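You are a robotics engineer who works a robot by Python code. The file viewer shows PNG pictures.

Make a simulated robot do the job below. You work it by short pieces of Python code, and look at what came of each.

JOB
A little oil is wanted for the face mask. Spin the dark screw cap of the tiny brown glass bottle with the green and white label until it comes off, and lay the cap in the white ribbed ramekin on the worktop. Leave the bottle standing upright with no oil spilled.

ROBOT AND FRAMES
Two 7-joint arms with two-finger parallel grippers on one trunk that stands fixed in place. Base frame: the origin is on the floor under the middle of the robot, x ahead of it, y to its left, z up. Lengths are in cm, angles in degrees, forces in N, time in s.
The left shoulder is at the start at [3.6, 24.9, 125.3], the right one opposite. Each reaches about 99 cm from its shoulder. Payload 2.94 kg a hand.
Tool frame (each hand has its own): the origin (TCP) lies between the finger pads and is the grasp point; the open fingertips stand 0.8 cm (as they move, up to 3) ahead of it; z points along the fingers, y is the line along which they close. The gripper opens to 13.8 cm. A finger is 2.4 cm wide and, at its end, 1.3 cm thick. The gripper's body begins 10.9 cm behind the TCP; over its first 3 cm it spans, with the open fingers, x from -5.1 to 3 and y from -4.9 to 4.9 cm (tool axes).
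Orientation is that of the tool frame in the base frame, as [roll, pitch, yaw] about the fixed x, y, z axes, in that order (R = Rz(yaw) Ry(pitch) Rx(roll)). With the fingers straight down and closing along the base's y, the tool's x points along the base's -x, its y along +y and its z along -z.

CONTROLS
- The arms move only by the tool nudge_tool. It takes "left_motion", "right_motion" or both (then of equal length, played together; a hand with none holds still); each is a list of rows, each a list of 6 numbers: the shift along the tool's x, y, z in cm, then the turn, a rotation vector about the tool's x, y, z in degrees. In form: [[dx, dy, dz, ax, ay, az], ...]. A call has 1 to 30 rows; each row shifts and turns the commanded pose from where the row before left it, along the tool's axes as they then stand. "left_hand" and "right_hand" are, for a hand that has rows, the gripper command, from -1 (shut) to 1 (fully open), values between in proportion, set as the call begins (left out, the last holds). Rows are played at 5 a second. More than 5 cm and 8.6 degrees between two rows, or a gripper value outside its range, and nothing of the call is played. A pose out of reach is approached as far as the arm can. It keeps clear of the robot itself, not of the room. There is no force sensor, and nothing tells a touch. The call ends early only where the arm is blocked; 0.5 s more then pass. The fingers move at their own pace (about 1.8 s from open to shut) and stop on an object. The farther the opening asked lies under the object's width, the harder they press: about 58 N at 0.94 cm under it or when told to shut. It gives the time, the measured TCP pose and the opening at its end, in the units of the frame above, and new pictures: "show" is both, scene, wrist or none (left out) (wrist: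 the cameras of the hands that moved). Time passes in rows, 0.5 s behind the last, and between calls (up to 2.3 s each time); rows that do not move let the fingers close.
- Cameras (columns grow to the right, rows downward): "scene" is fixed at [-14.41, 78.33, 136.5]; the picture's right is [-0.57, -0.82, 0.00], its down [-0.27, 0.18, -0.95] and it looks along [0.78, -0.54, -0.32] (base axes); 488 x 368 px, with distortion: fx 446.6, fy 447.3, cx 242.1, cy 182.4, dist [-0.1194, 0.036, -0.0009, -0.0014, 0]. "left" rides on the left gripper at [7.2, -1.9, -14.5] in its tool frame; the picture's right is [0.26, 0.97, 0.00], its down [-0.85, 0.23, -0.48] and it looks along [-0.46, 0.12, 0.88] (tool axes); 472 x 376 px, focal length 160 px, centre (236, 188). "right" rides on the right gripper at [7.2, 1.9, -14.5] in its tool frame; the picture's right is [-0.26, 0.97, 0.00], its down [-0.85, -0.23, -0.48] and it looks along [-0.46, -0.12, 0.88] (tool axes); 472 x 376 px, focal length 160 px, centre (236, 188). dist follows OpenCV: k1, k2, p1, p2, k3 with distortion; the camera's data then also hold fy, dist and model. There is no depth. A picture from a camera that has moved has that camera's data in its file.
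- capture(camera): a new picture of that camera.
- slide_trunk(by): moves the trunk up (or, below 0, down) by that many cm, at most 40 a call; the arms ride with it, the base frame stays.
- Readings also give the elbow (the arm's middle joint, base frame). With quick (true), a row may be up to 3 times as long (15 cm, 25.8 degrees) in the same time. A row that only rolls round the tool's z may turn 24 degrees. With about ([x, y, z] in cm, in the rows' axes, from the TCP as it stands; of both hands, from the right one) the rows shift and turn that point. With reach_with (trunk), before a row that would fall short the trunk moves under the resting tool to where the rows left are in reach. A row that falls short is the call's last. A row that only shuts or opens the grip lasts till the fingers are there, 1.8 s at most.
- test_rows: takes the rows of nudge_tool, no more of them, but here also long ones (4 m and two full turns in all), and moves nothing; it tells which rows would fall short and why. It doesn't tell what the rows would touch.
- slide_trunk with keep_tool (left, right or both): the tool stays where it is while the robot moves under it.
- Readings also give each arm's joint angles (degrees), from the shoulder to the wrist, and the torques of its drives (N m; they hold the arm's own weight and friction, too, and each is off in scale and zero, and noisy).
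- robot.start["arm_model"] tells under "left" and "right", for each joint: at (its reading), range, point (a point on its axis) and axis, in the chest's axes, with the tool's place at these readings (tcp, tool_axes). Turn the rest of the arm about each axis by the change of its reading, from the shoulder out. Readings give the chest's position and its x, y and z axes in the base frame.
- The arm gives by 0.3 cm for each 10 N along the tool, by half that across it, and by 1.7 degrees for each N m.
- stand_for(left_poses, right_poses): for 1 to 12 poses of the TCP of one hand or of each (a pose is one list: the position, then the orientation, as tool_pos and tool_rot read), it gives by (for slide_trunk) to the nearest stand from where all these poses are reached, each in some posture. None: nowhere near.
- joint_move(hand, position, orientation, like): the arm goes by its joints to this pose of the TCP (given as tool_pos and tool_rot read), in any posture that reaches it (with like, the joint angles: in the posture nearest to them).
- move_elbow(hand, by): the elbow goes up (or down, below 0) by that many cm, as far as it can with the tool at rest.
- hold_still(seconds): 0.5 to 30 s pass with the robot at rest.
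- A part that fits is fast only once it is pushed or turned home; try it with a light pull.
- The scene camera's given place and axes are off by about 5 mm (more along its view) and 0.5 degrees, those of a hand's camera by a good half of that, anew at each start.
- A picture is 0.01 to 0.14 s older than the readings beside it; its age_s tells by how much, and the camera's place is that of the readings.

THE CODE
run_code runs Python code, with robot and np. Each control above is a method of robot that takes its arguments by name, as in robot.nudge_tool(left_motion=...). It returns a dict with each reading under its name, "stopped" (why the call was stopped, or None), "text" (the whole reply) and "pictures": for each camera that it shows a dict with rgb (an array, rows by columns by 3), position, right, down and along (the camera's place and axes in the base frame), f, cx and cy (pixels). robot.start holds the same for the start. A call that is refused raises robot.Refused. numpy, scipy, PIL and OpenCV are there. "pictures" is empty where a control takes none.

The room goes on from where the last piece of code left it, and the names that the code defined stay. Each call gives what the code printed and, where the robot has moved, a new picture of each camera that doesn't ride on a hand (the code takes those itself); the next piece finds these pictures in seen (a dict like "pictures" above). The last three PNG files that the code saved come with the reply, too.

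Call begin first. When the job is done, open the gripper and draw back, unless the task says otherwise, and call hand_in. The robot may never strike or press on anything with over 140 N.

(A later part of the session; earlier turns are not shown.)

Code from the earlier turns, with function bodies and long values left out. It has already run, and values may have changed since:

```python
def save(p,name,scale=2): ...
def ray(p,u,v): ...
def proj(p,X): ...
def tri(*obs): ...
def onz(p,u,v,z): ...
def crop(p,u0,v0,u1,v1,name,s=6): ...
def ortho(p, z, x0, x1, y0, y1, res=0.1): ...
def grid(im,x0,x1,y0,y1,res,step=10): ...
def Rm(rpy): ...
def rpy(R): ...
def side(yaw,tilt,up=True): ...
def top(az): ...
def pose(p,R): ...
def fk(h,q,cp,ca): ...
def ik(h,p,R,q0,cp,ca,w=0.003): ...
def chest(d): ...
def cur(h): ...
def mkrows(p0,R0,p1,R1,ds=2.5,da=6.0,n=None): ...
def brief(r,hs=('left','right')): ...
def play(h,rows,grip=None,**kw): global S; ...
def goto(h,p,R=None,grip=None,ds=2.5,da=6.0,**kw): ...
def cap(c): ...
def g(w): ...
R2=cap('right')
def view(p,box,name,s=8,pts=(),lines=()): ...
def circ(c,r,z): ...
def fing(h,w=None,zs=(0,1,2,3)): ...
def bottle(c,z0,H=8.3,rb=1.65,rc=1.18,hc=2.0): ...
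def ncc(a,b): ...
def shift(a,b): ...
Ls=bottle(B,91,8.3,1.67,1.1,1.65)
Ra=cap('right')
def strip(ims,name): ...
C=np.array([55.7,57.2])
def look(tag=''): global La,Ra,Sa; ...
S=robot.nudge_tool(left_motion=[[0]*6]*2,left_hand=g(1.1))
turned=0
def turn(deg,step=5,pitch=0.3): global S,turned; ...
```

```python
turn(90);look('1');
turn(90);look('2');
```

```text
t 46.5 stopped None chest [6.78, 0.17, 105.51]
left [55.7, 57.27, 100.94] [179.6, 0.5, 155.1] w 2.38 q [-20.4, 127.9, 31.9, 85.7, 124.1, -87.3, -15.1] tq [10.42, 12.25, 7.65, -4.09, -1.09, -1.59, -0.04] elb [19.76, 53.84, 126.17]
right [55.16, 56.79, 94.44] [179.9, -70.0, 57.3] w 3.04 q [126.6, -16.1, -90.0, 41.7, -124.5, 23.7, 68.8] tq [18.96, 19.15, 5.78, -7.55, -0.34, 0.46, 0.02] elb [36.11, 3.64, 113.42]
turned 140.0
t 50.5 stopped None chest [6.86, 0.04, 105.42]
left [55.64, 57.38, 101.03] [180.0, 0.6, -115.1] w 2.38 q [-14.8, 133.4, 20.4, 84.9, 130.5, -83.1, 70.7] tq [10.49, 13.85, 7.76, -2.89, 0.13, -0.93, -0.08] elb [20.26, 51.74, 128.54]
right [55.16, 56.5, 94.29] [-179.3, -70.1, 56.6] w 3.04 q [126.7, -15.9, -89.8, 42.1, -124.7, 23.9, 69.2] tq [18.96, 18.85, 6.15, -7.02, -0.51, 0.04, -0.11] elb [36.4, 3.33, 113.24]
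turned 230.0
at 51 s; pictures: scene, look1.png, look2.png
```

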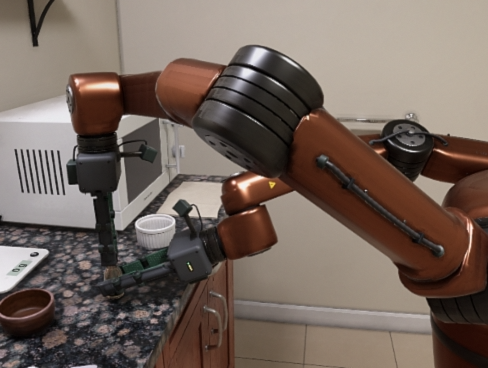

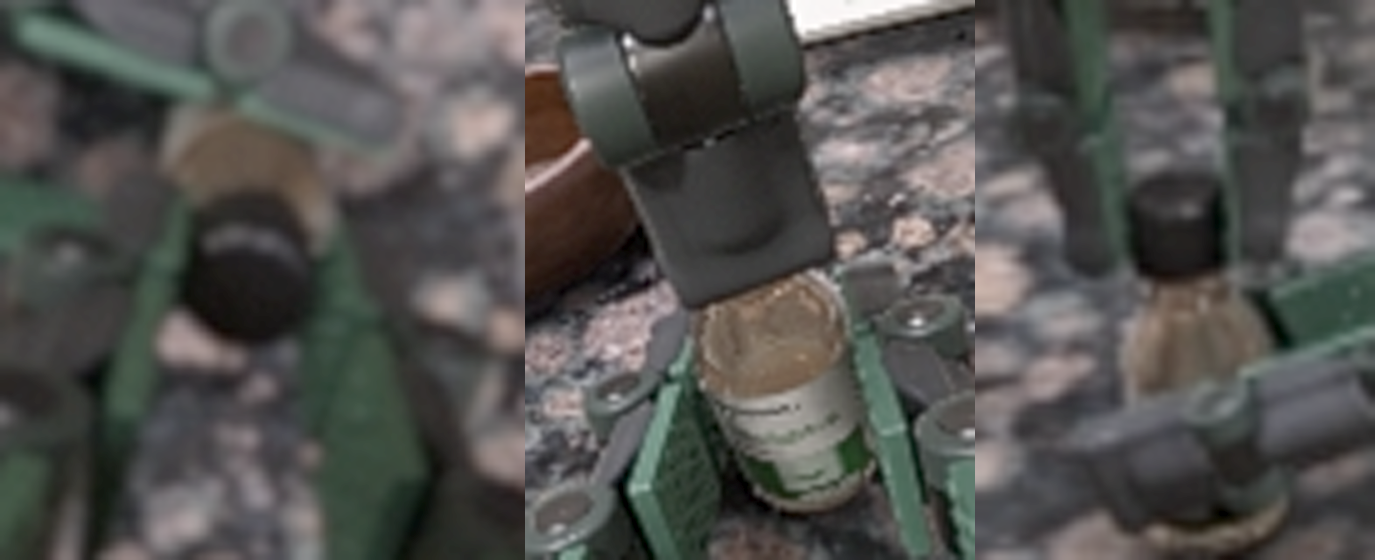

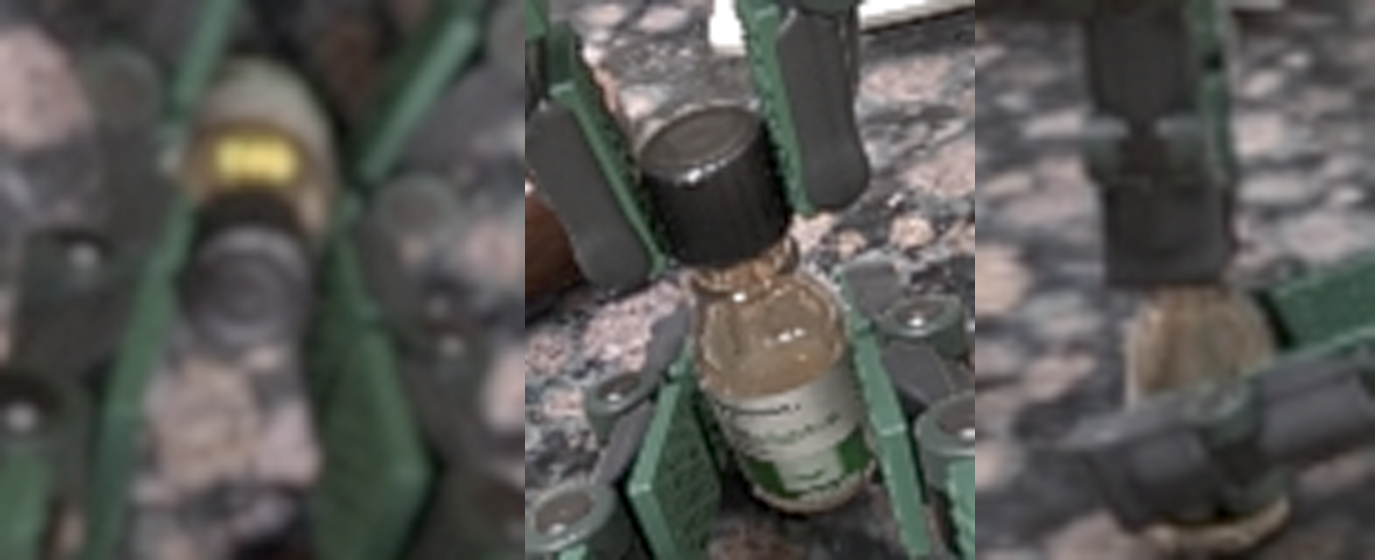

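```python
turn(90,pitch=0.45);look('1');
```

```text
t 54.6 stopped None chest [6.87, 0.05, 105.46]
left [55.65, 57.18, 101.09] [-179.6, 0.2, -24.7] w 2.38 q [-13.5, 136.4, 15.9, 84.6, 134.2, -81.2, 159.1] tq [10.43, 14.04, 8.06, -5.49, -0.47, -0.1, -0.09] elb [20.4, 50.12, 129.89]
right [55.26, 56.64, 94.38] [-179.3, -69.9, 56.4] w 3.04 q [126.6, -15.9, -89.8, 41.8, -124.0, 23.9, 68.4] tq [20.25, 17.07, 7.67, -5.53, -0.12, -1.1, -0.22] elb [36.4, 3.33, 113.24]
turned 320.0
at 55 s; pictures: scene, look1.png
```

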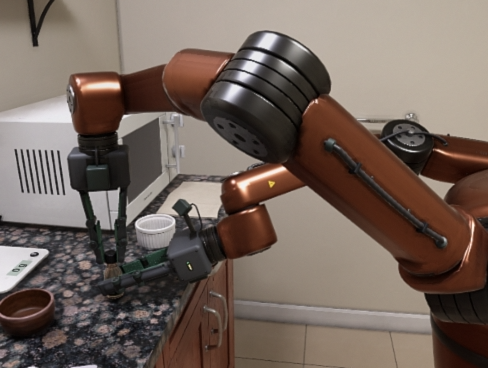

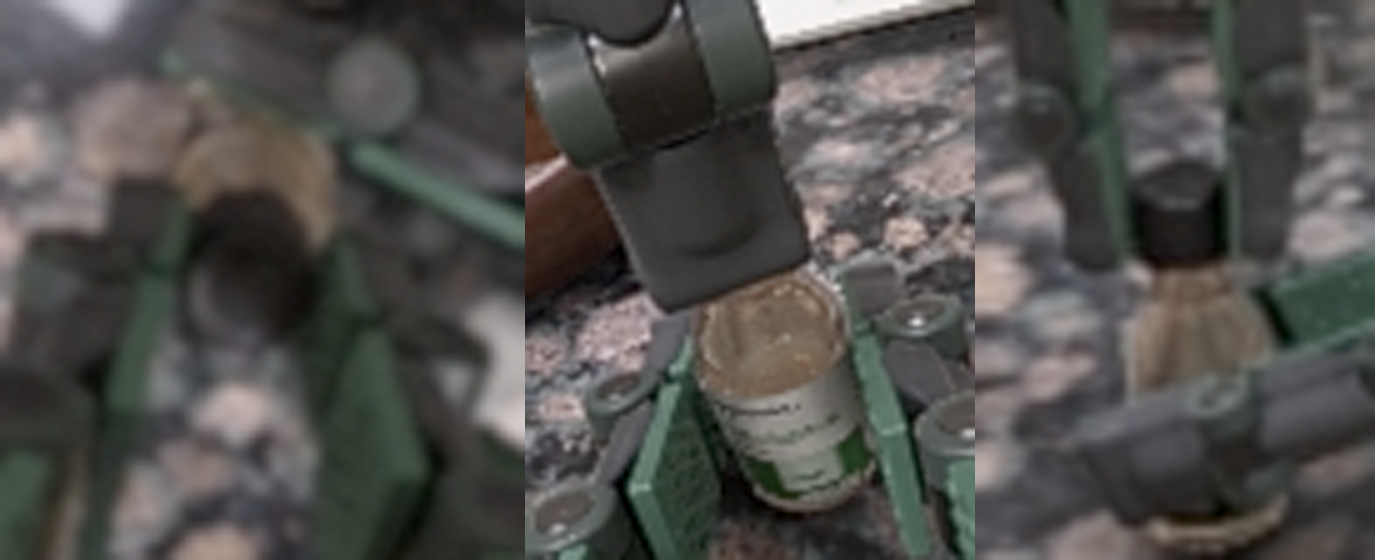

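```python
r=play('left',[[0,0,-0.175,0,0,0]]*2);brief(r);look('2');
```

```text
t 55.4 stopped None chest [6.89, 0.08, 105.45]
left [55.72, 57.31, 101.05] [-179.6, 0.3, -24.9] w 2.38 q [-13.5, 136.5, 15.9, 84.4, 134.3, -81.3, 158.9] tq [12.5, 15.27, 9.65, -6.57, -0.82, -0.22, -0.05] elb [20.4, 50.12, 129.89]
right [55.28, 56.68, 94.41] [-179.5, -69.9, 56.6] w 3.04 q [126.7, -15.9, -89.8, 41.8, -124.1, 23.9, 68.5] tq [19.14, 16.7, 7.38, -5.25, -0.15, -0.73, -0.12] elb [36.4, 3.33, 113.24]
at 55 s; pictures: scene, look2.png
```

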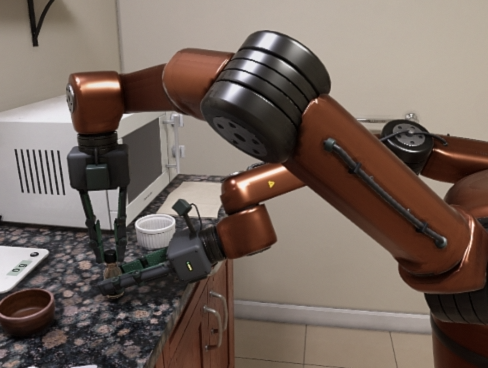

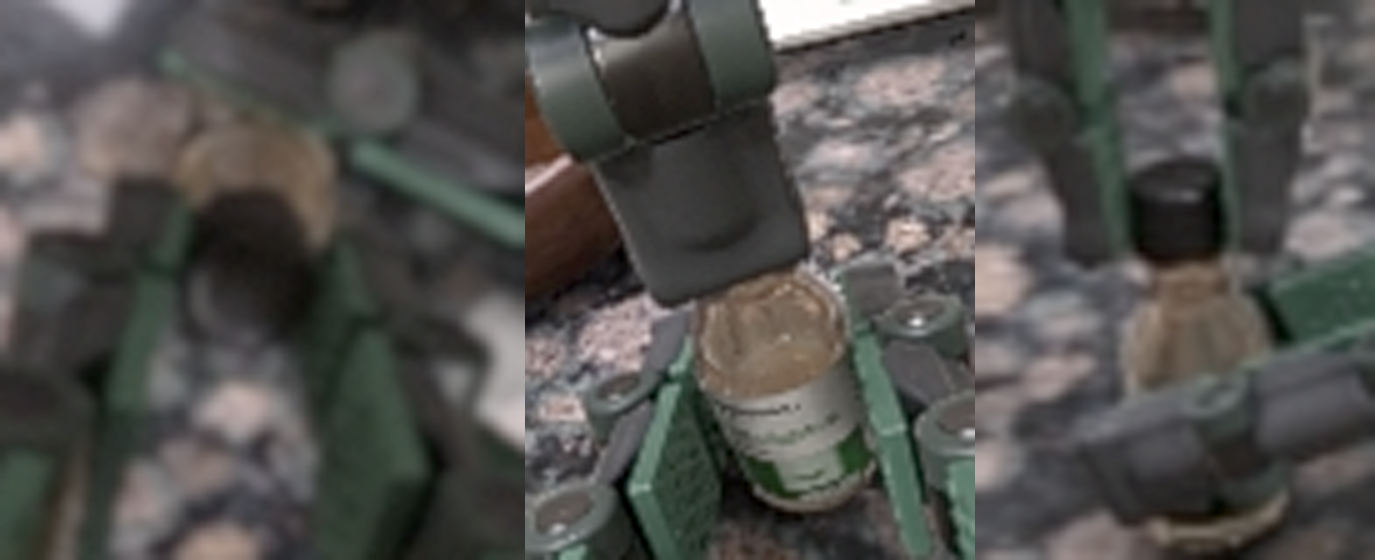

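```python
r=play('left',[[0,0,0.3,0,0,0]]);brief(r,('left',))
S=robot.nudge_tool(left_motion=[[0]*6]*2,left_hand=g(2.7))
S=robot.nudge_tool(left_motion=[[0]*6]*2,left_hand=g(4.0));brief(S)
look('1')
r=play('left',[[0,0,0,0,0,16]]*20);brief(r)
look('2');
```

```text
t 55.9 stopped None chest [6.88, 0.07, 105.46]
left [55.63, 57.22, 101.14] [-179.7, 0.2, -24.9] w 2.38 q [-13.6, 136.4, 16.0, 84.4, 134.3, -81.2, 158.8] tq [12.24, 13.9, 8.97, -6.4, -0.84, -0.13, -0.13] elb [20.4, 50.12, 129.89]
t 57.6 stopped None chest [6.89, 0.07, 105.45]
left [55.67, 57.37, 100.83] [-179.9, 0.1, -25.0] w 3.99 q [-13.8, 136.4, 16.1, 84.4, 134.4, -81.2, 158.8] tq [12.36, 15.17, 8.98, -7.11, -1.16, -0.15, -0.13] elb [20.71, 50.41, 129.74]
right [55.27, 56.68, 94.38] [-179.6, -69.8, 56.7] w 3.04 q [126.6, -15.9, -89.8, 41.7, -123.7, 23.9, 68.1] tq [19.11, 16.17, 6.87, -5.61, -0.03, -0.6, -0.08] elb [36.4, 3.33, 113.24]
t 62.1 stopped None chest [6.91, 0.11, 105.53]
left [55.68, 57.39, 100.82] [-179.7, -0.3, 15.0] w 4.04 q [-33.3, 123.2, 51.1, 85.8, 117.3, -93.1, -152.1] tq [11.71, 11.57, 11.27, -4.28, -1.1, -0.07, -0.16] elb [19.85, 55.52, 123.16]
right [55.26, 56.69, 94.38] [-179.5, -69.8, 56.6] w 3.04 q [126.6, -15.9, -89.8, 41.6, -123.8, 23.8, 68.1] tq [18.94, 15.57, 7.01, -5.43, -0.09, -0.54, -0.07] elb [36.4, 3.33, 113.24]
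at 62 s; pictures: scene, look1.png, look2.png
```

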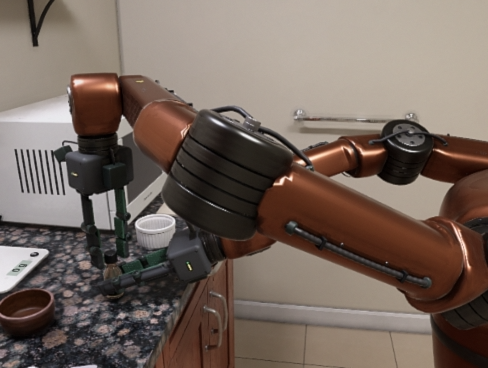

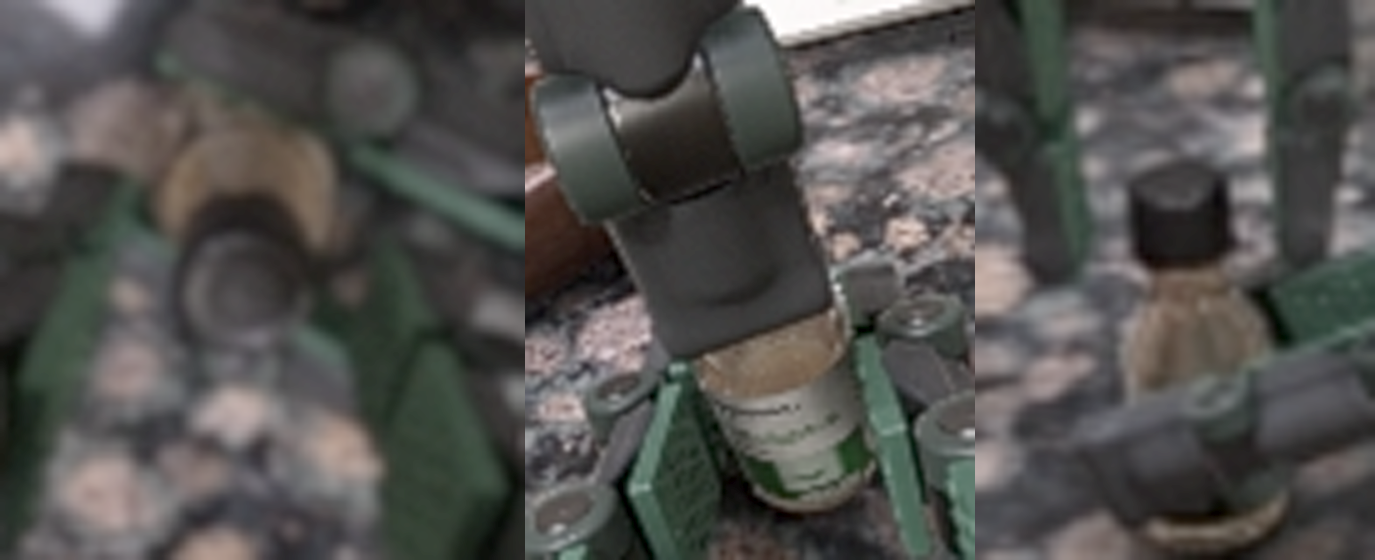

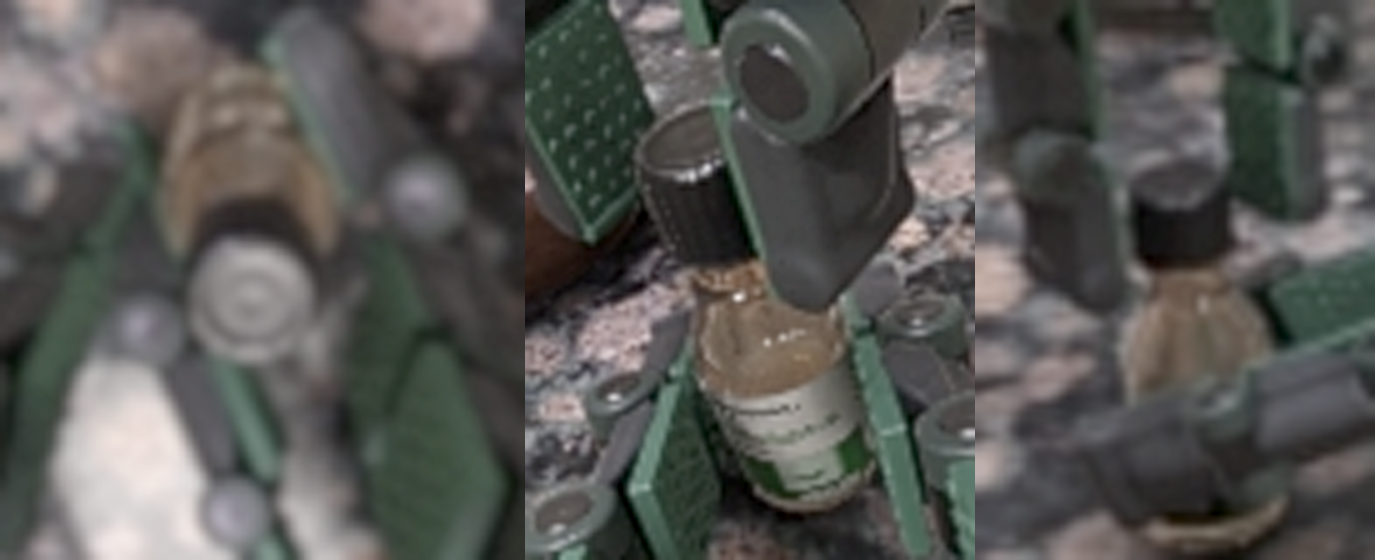

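```python
goto('left',[55.62,57.33,101.0],top(15),ds=0.6)
S=robot.nudge_tool(left_motion=[[0]*6]*2,left_hand=g(2.6))
S=robot.nudge_tool(left_motion=[[0]*6]*2,left_hand=g(1.6));brief(S)
turn(50,pitch=0.5);look('1')
turn(90,pitch=0.5);look('2')
turn(90,pitch=0.5);look('3');
```

```text
t 62.7 stopped None chest [6.91, 0.11, 105.53]
left [55.53, 57.15, 100.98] [179.9, 0.2, 15.0] w 4.0 q [-33.2, 123.4, 51.2, 85.4, 117.9, -93.6, -152.2] tq [11.56, 11.54, 11.23, -4.27, -1.08, -0.22, -0.14] elb [19.96, 55.52, 123.29]
t 64.7 stopped None chest [6.91, 0.11, 105.53]
left [55.56, 57.16, 100.97] [179.7, 0.3, 15.0] w 2.34 q [-33.4, 123.5, 51.1, 85.1, 118.2, -93.6, -152.4] tq [11.54, 11.84, 11.1, -4.18, -0.93, -0.13, -0.19] elb [20.15, 55.57, 123.32]
right [55.28, 56.67, 94.38] [-179.6, -69.9, 56.6] w 3.04 q [126.6, -15.9, -89.8, 41.7, -124.0, 23.9, 68.3] tq [19.49, 15.38, 6.92, -5.33, 0.03, -0.62, -0.12] elb [36.4, 3.33, 113.24]
t 67.2 stopped None chest [6.97, 0.19, 105.26]
left [55.7, 57.1, 101.17] [179.9, 0.4, 65.3] w 2.34 q [-29.3, 124.1, 46.6, 85.1, 119.4, -92.9, -102.5] tq [12.1, 11.95, 9.85, -5.01, -1.59, -0.95, -0.1] elb [19.75, 55.4, 123.72]
right [55.32, 56.65, 94.32] [-180.0, -69.9, 57.2] w 3.04 q [127.0, -15.8, -89.7, 41.8, -123.4, 24.0, 67.8] tq [18.04, 17.63, 6.38, -5.53, -0.13, 0.2, 0.04] elb [36.75, 3.27, 113.14]
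turned 370.0
t 71.2 stopped None chest [6.76, 0.12, 105.55]
left [55.71, 57.3, 101.33] [179.9, 0.1, 155.0] w 2.34 q [-25.8, 125.9, 40.8, 85.0, 121.1, -91.0, -13.7] tq [11.35, 12.37, 9.64, -4.75, -0.89, -1.67, -0.06] elb [20.13, 54.5, 125.06]
right [55.26, 56.63, 94.42] [179.8, -70.1, 57.4] w 3.04 q [126.7, -16.0, -89.9, 41.9, -124.6, 23.8, 68.8] tq [17.84, 19.33, 5.66, -7.58, -0.38, 0.59, 0.03] elb [36.31, 3.29, 113.39]
turned 460.0
t 75.1 stopped None chest [6.9, 0.11, 105.44]
left [55.64, 57.55, 101.51] [179.9, 0.0, -115.0] w 2.34 q [-19.5, 129.1, 30.6, 84.3, 125.5, -88.1, 73.5] tq [12.24, 14.88, 10.32, -3.7, 0.14, -1.47, -0.1] elb [20.1, 53.29, 126.56]
right [55.32, 56.53, 94.32] [-179.9, -70.1, 57.1] w 3.04 q [126.7, -15.8, -89.9, 42.4, -125.6, 24.0, 70.0] tq [18.2, 17.34, 6.6, -7.79, -0.41, -0.08, -0.06] elb [36.76, 3.34, 113.41]
turned 550.0
at 75 s; pictures: scene, look1.png, look2.png, look3.png
```

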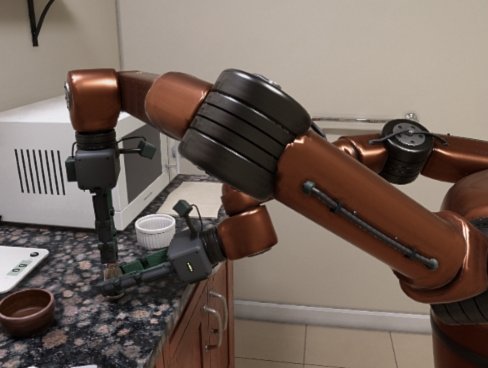

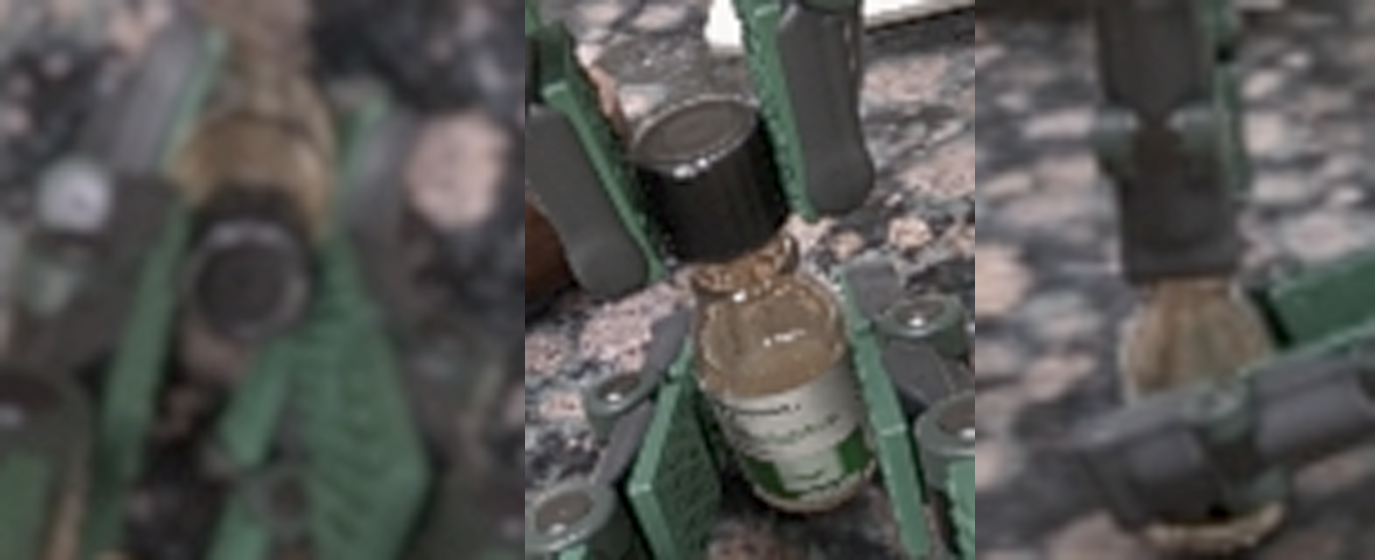

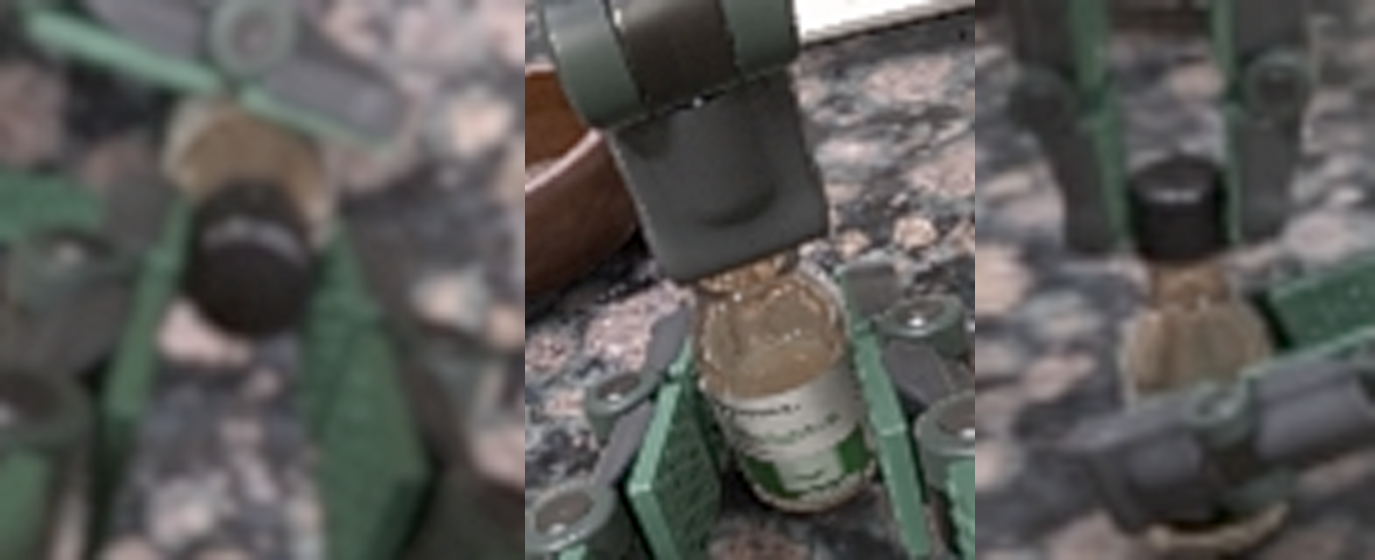

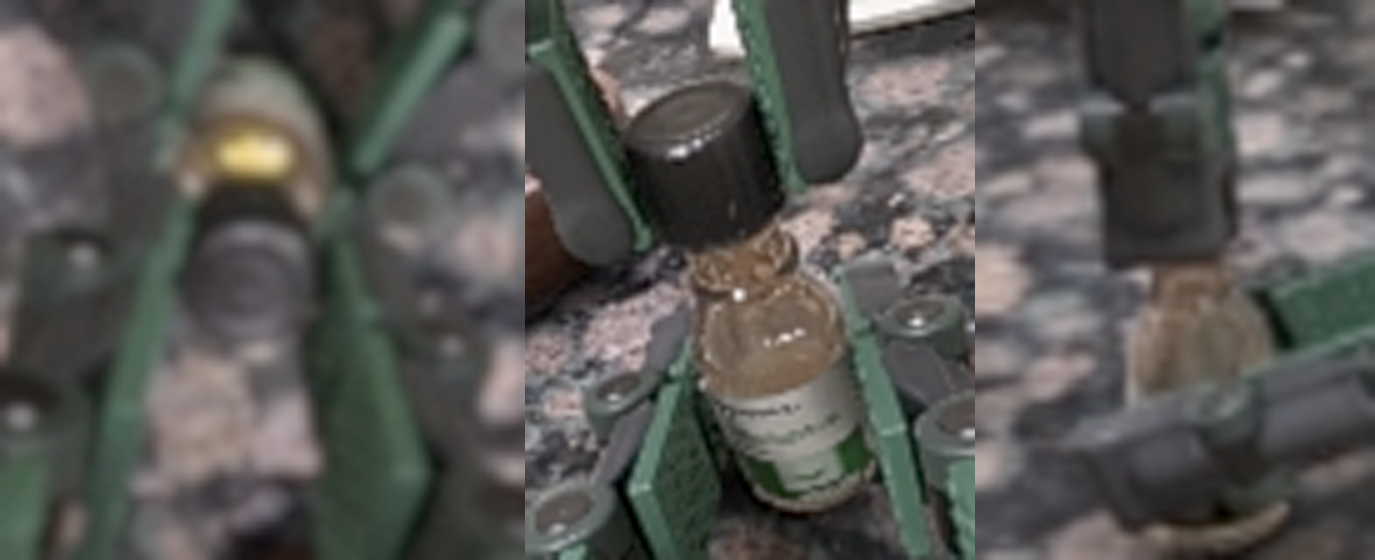

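```python
r=play('left',[[0,0,-0.175,0,0,0]]*2+[[0]*6]);brief(r);look('1');
```

```text
t 75.8 stopped None chest [6.92, 0.1, 105.44]
left [55.61, 57.37, 101.74] [-179.9, 0.3, -114.6] w 2.34 q [-18.9, 128.9, 30.4, 84.7, 125.1, -88.2, 74.3] tq [13.14, 16.01, 12.07, -3.86, 0.46, -1.71, -0.14] elb [20.09, 53.47, 126.4]
right [55.22, 56.66, 94.48] [-179.9, -70.5, 57.0] w 3.04 q [126.8, -15.8, -89.9, 42.5, -126.2, 24.0, 70.6] tq [17.9, 17.22, 5.72, -6.43, -0.3, 0.18, 0.03] elb [36.47, 3.16, 113.83]
at 76 s; pictures: scene, look1.png
```

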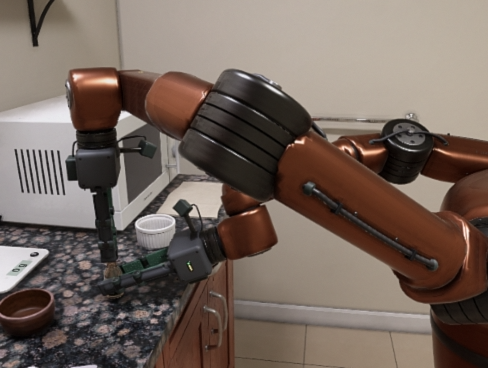

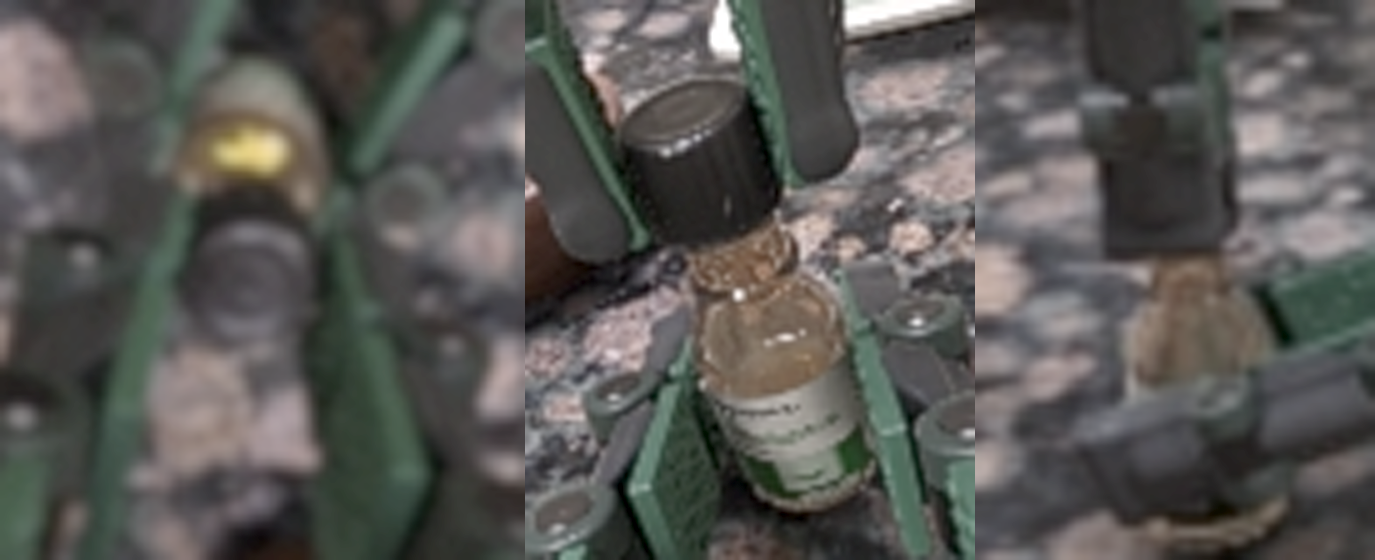

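```python
r=play('left',[[0,0,0.3,0,0,0],[0]*6]);brief(r)
turn(85,pitch=0.4);look('1');
```

```text
t 76.4 stopped None chest [6.93, 0.11, 105.44]
left [55.69, 57.39, 101.62] [-179.9, 0.3, -114.6] w 2.34 q [-19.0, 129.0, 30.4, 84.6, 125.2, -88.1, 74.2] tq [12.77, 14.55, 10.31, -3.53, -0.06, -1.31, -0.12] elb [20.09, 53.47, 126.4]
right [55.39, 56.63, 94.31] [-180.0, -70.3, 57.0] w 3.04 q [126.7, -15.9, -89.9, 42.3, -125.5, 24.0, 69.9] tq [18.69, 17.44, 6.42, -7.2, -0.21, -0.25, -0.1] elb [36.54, 3.59, 113.33]
t 80.2 stopped None chest [6.91, 0.1, 105.44]
left [55.47, 57.27, 101.61] [180.0, 0.0, -29.7] w 2.34 q [-13.2, 136.9, 15.7, 83.6, 135.1, -82.0, 153.5] tq [13.24, 15.56, 9.52, -6.04, -0.63, -0.19, -0.09] elb [20.64, 50.27, 130.1]
right [55.45, 56.64, 94.38] [-179.3, -70.1, 56.4] w 3.04 q [126.6, -15.9, -89.8, 41.8, -124.5, 23.9, 68.9] tq [19.52, 16.02, 7.15, -4.98, -0.13, -0.7, -0.11] elb [36.36, 3.23, 113.57]
turned 635.0
at 80 s; pictures: scene, look1.png
```

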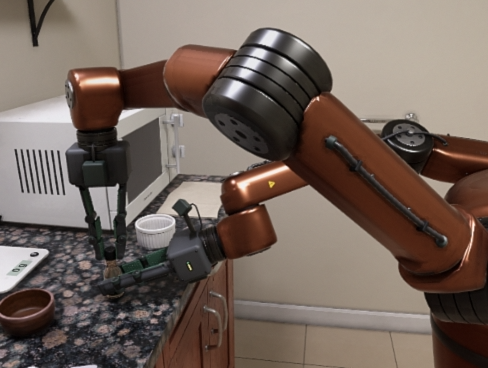

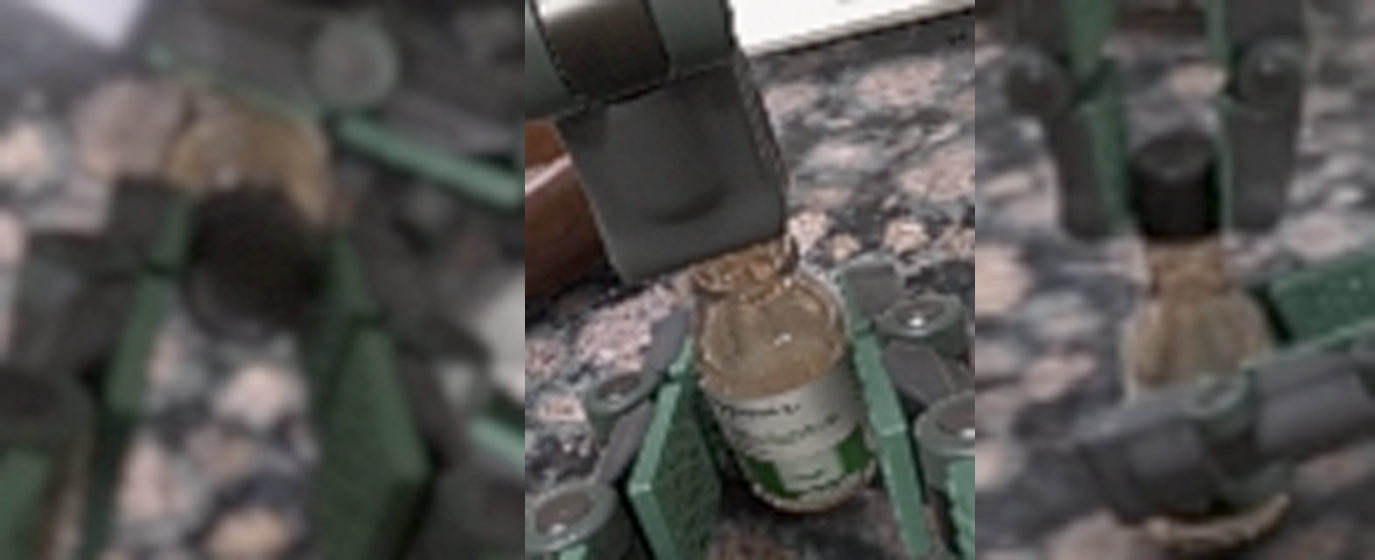

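```python
r=play('left',[[0,0,-0.2,0,0,0]]*2+[[0]*6]);brief(r);look('2');
```

```text
t 81.0 stopped None chest [6.92, 0.09, 105.44]
left [55.73, 57.21, 102.06] [-179.9, 0.2, -29.8] w 2.34 q [-13.1, 137.1, 15.9, 83.2, 135.2, -82.5, 153.3] tq [13.13, 16.0, 10.13, -6.6, -0.45, -0.27, -0.09] elb [20.8, 50.22, 130.06]
right [55.47, 56.62, 94.42] [-179.3, -70.1, 56.2] w 3.04 q [126.6, -15.8, -89.8, 41.9, -124.7, 23.9, 69.1] tq [18.98, 15.46, 7.41, -4.89, -0.13, -0.9, -0.11] elb [36.37, 3.37, 113.47]
at 81 s; pictures: scene, look2.png
```

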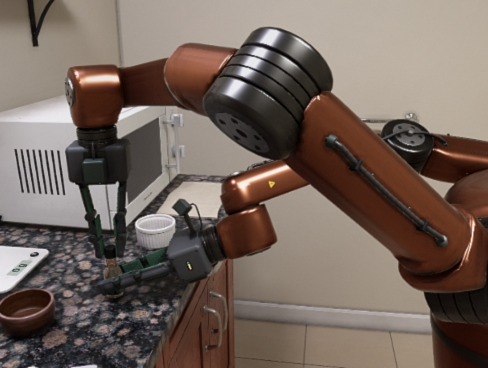

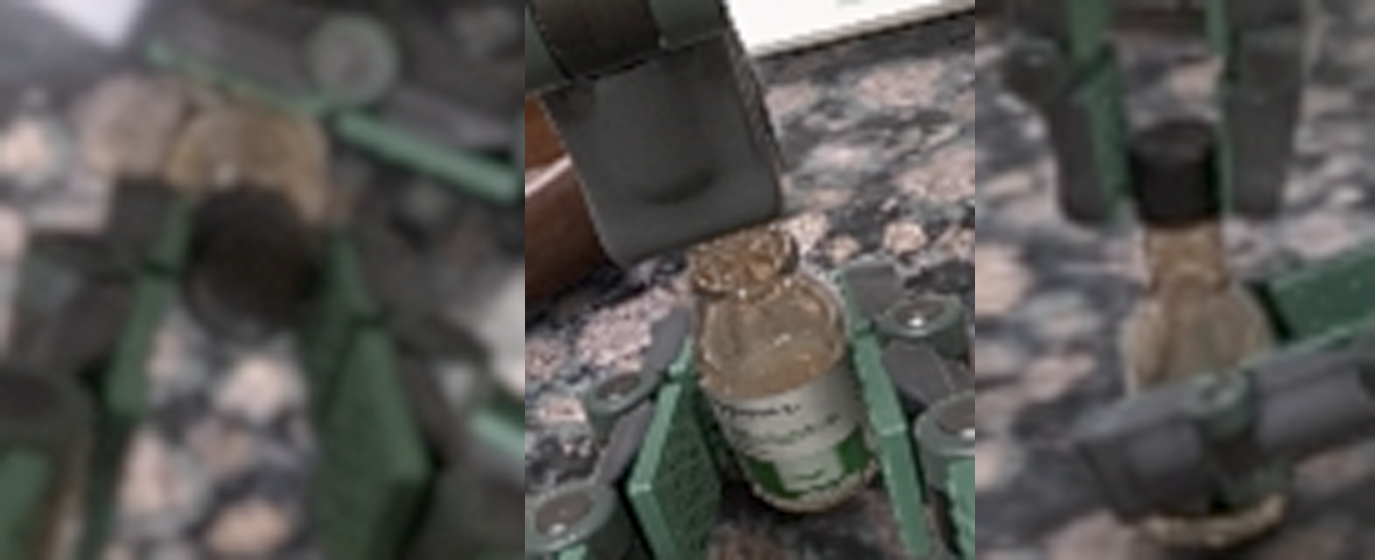

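```python
r=play('left',[[0,0,-0.2,0,0,0]]*3+[[0]*6]);brief(r);look('1')
if abs(S['right_tool_pos'][2]-94.4)<0.15:
    r=play('left',[[0,0,-0.4,0,0,0]]*6);brief(r);look('2')
    save(Ra,'right.png')
```

```text
t 81.9 stopped None chest [6.9, 0.16, 105.34]
left [55.56, 57.16, 102.85] [179.8, 0.2, -30.0] w 2.34 q [-13.1, 135.2, 18.9, 82.8, 133.1, -85.1, 154.5] tq [13.17, 15.43, 8.72, -6.39, -1.1, -0.21, -0.06] elb [20.01, 51.03, 129.43]
right [55.42, 56.66, 94.35] [-179.5, -69.7, 56.5] w 3.04 q [126.8, -15.8, -89.7, 41.8, -123.6, 24.0, 68.0] tq [19.15, 15.94, 6.85, -5.15, -0.16, -0.56, -0.07] elb [36.31, 3.38, 113.28]
t 83.5 stopped None chest [6.89, 0.16, 105.35]
left [55.61, 57.21, 105.19] [179.8, 0.2, -29.9] w 2.34 q [-12.6, 136.3, 19.8, 79.9, 134.1, -88.1, 153.5] tq [12.29, 15.28, 9.22, -6.81, -1.05, -0.24, -0.19] elb [20.52, 50.21, 130.16]
right [55.42, 56.65, 94.35] [-179.6, -69.8, 56.6] w 3.04 q [126.8, -15.8, -89.7, 41.8, -123.7, 24.0, 68.1] tq [18.93, 16.07, 7.11, -5.51, -0.07, -0.59, -0.15] elb [36.31, 3.38, 113.28]
at 83 s; pictures: scene, look1.png, look2.png, right.png
```

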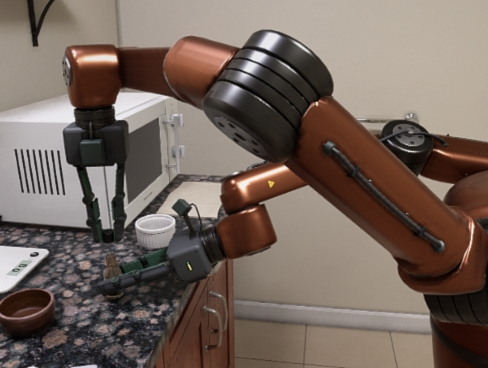

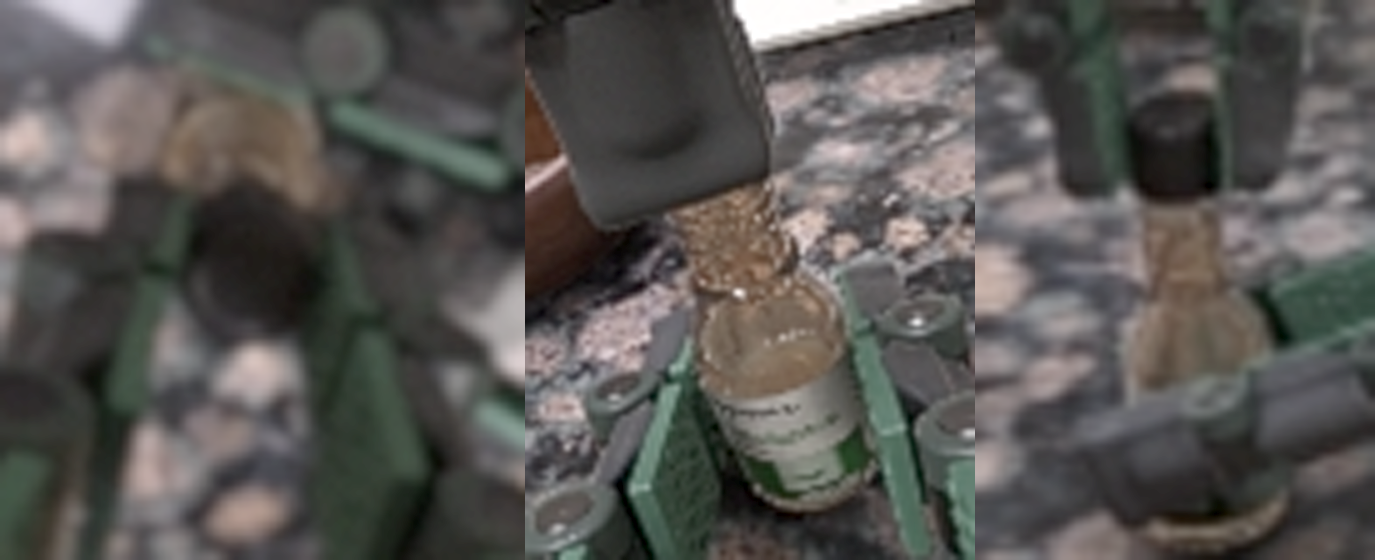

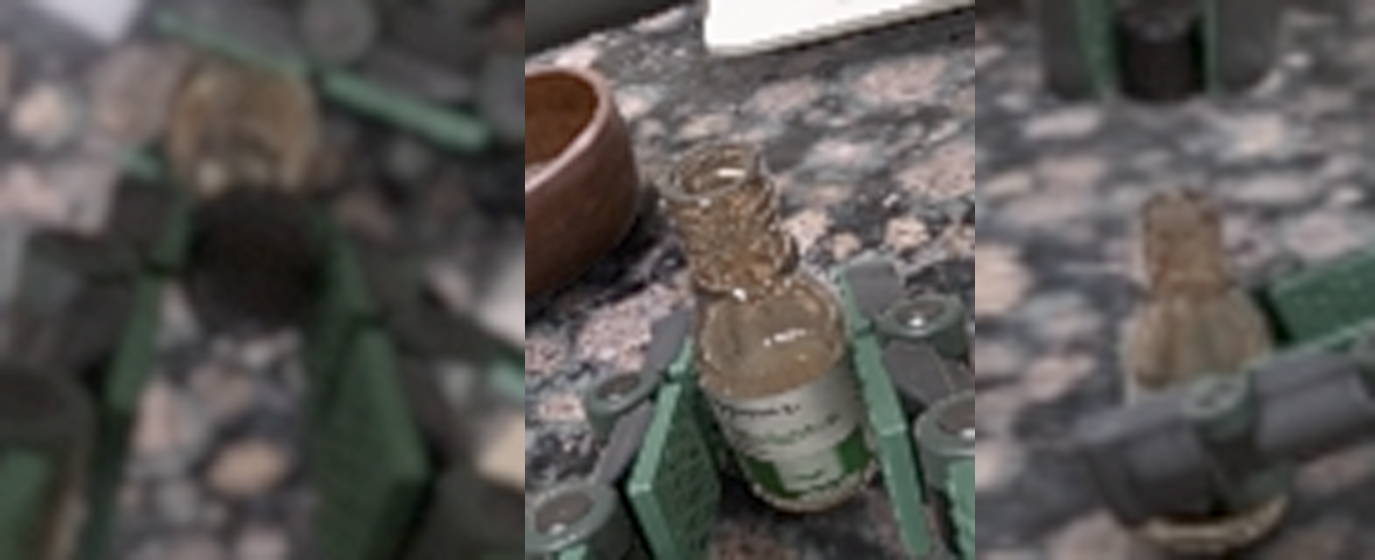

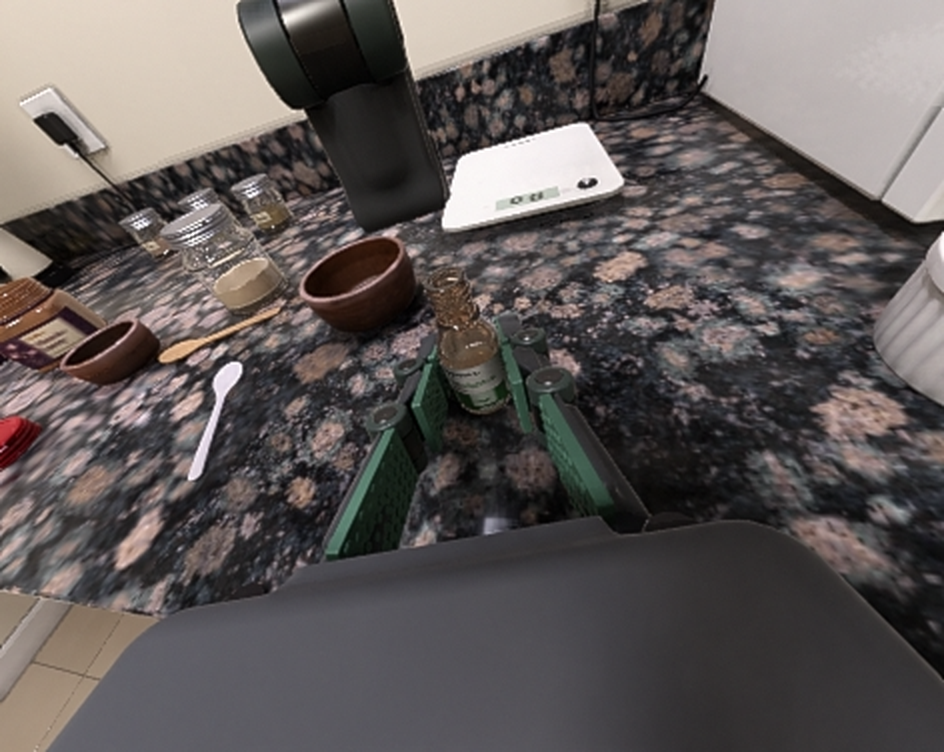

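```python
r=play('left',[[0,0,-1,0,0,0]]*4);brief(r)
for w in (2.8,3.2,3.6,4.2,6.5):
    S=robot.nudge_tool(right_motion=[[0]*6]*2,right_hand=g(w));print(w,S['right_width'],S['right_tool_pos'])
Ra=cap('right');Sa=cap('scene')
view(Ra,(180,110,300,230),'a.png',7,lines=Ls)
view(Sa,(85,215,205,305),'b.png',7,lines=Ls)
```

```text
t 84.7 stopped None chest [6.89, 0.15, 105.35]
left [55.57, 57.28, 109.14] [179.8, 0.2, -30.0] w 2.34 q [-12.9, 138.6, 21.7, 74.0, 135.7, -93.1, 151.4] tq [12.51, 14.76, 8.63, -7.25, -1.06, -0.2, -0.17] elb [20.92, 48.81, 130.82]
right [55.41, 56.64, 94.35] [-179.6, -69.8, 56.6] w 3.04 q [126.8, -15.8, -89.7, 41.8, -123.7, 24.0, 68.1] tq [19.44, 16.34, 6.84, -5.02, 0.01, -0.38, -0.19] elb [36.31, 3.38, 113.28]
2.8 3.04 [55.42, 56.65, 94.35]
3.2 3.1 [55.44, 56.68, 94.36]
3.6 3.58 [55.4, 56.66, 94.34]
4.2 4.13 [55.42, 56.68, 94.34]
6.5 6.49 [55.38, 56.66, 94.29]
at 89 s; pictures: scene, a.png, b.png
```

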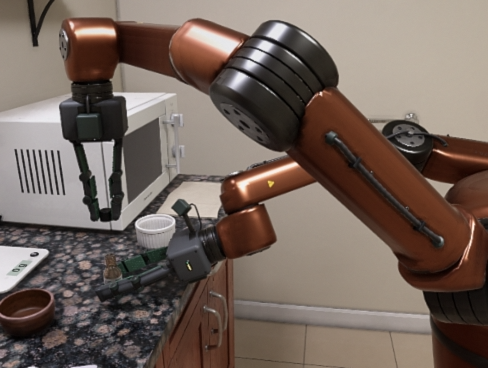

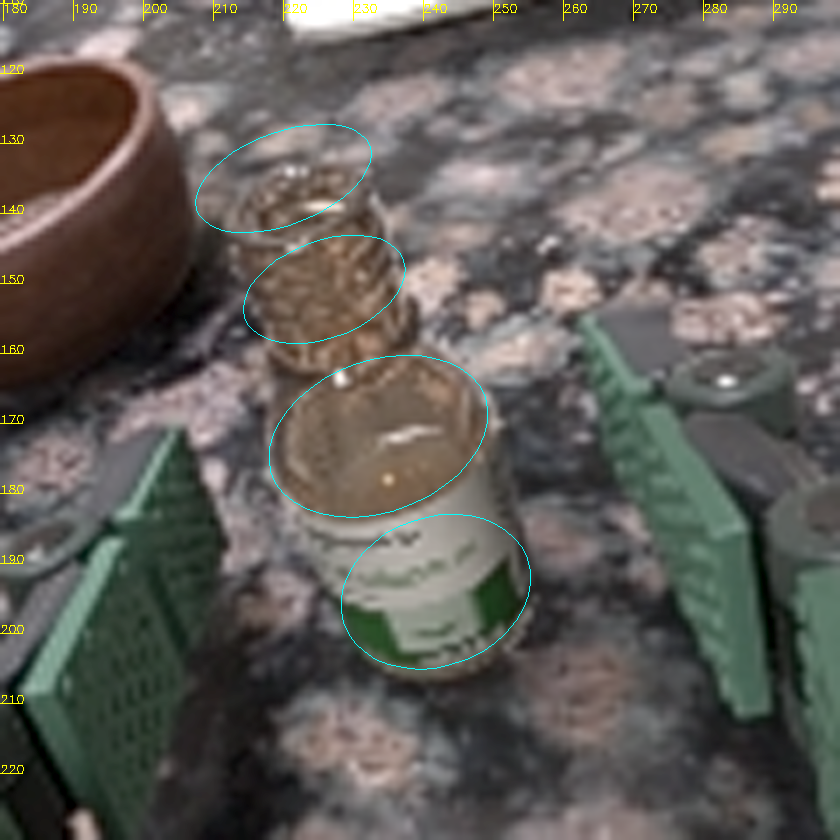

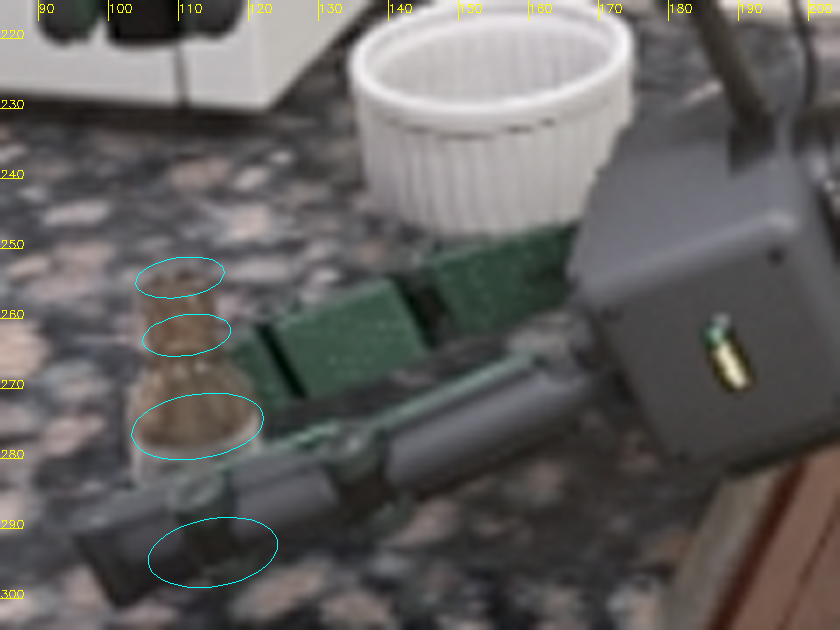

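```python
r=play('right',[[0,0,-0.8,0,0,0]]*6+[[0,0,-2,0,0,0]]*10);brief(r)
Rb=cap('right');Sb=cap('scene');Lb=cap('left')
# ramekin rim: fit a circle to outer-rim points in the earlier right view and scene view
view(R2,(345,100,465,185),'a.png',8)
view(Sb,(125,205,185,255),'b.png',12)
save(Lb,'left.png')
```

```text
t 92.7 stopped None chest [7.01, 0.08, 105.14]
left [55.55, 57.25, 109.16] [179.9, 0.2, -30.0] w 2.34 q [-13.0, 138.1, 22.7, 74.0, 135.0, -93.6, 151.8] tq [13.16, 14.26, 8.39, -6.35, -1.21, -0.04, -0.08] elb [21.19, 49.24, 130.66]
right [42.7, 37.07, 102.92] [-179.4, -69.7, 56.6] w 6.44 q [134.2, 16.5, -79.9, 107.3, -139.4, 54.5, 97.4] tq [16.75, 12.84, 9.97, -5.2, -0.96, 0.29, -0.17] elb [41.45, -12.59, 126.87]
at 93 s; pictures: scene, a.png, b.png, left.png
```

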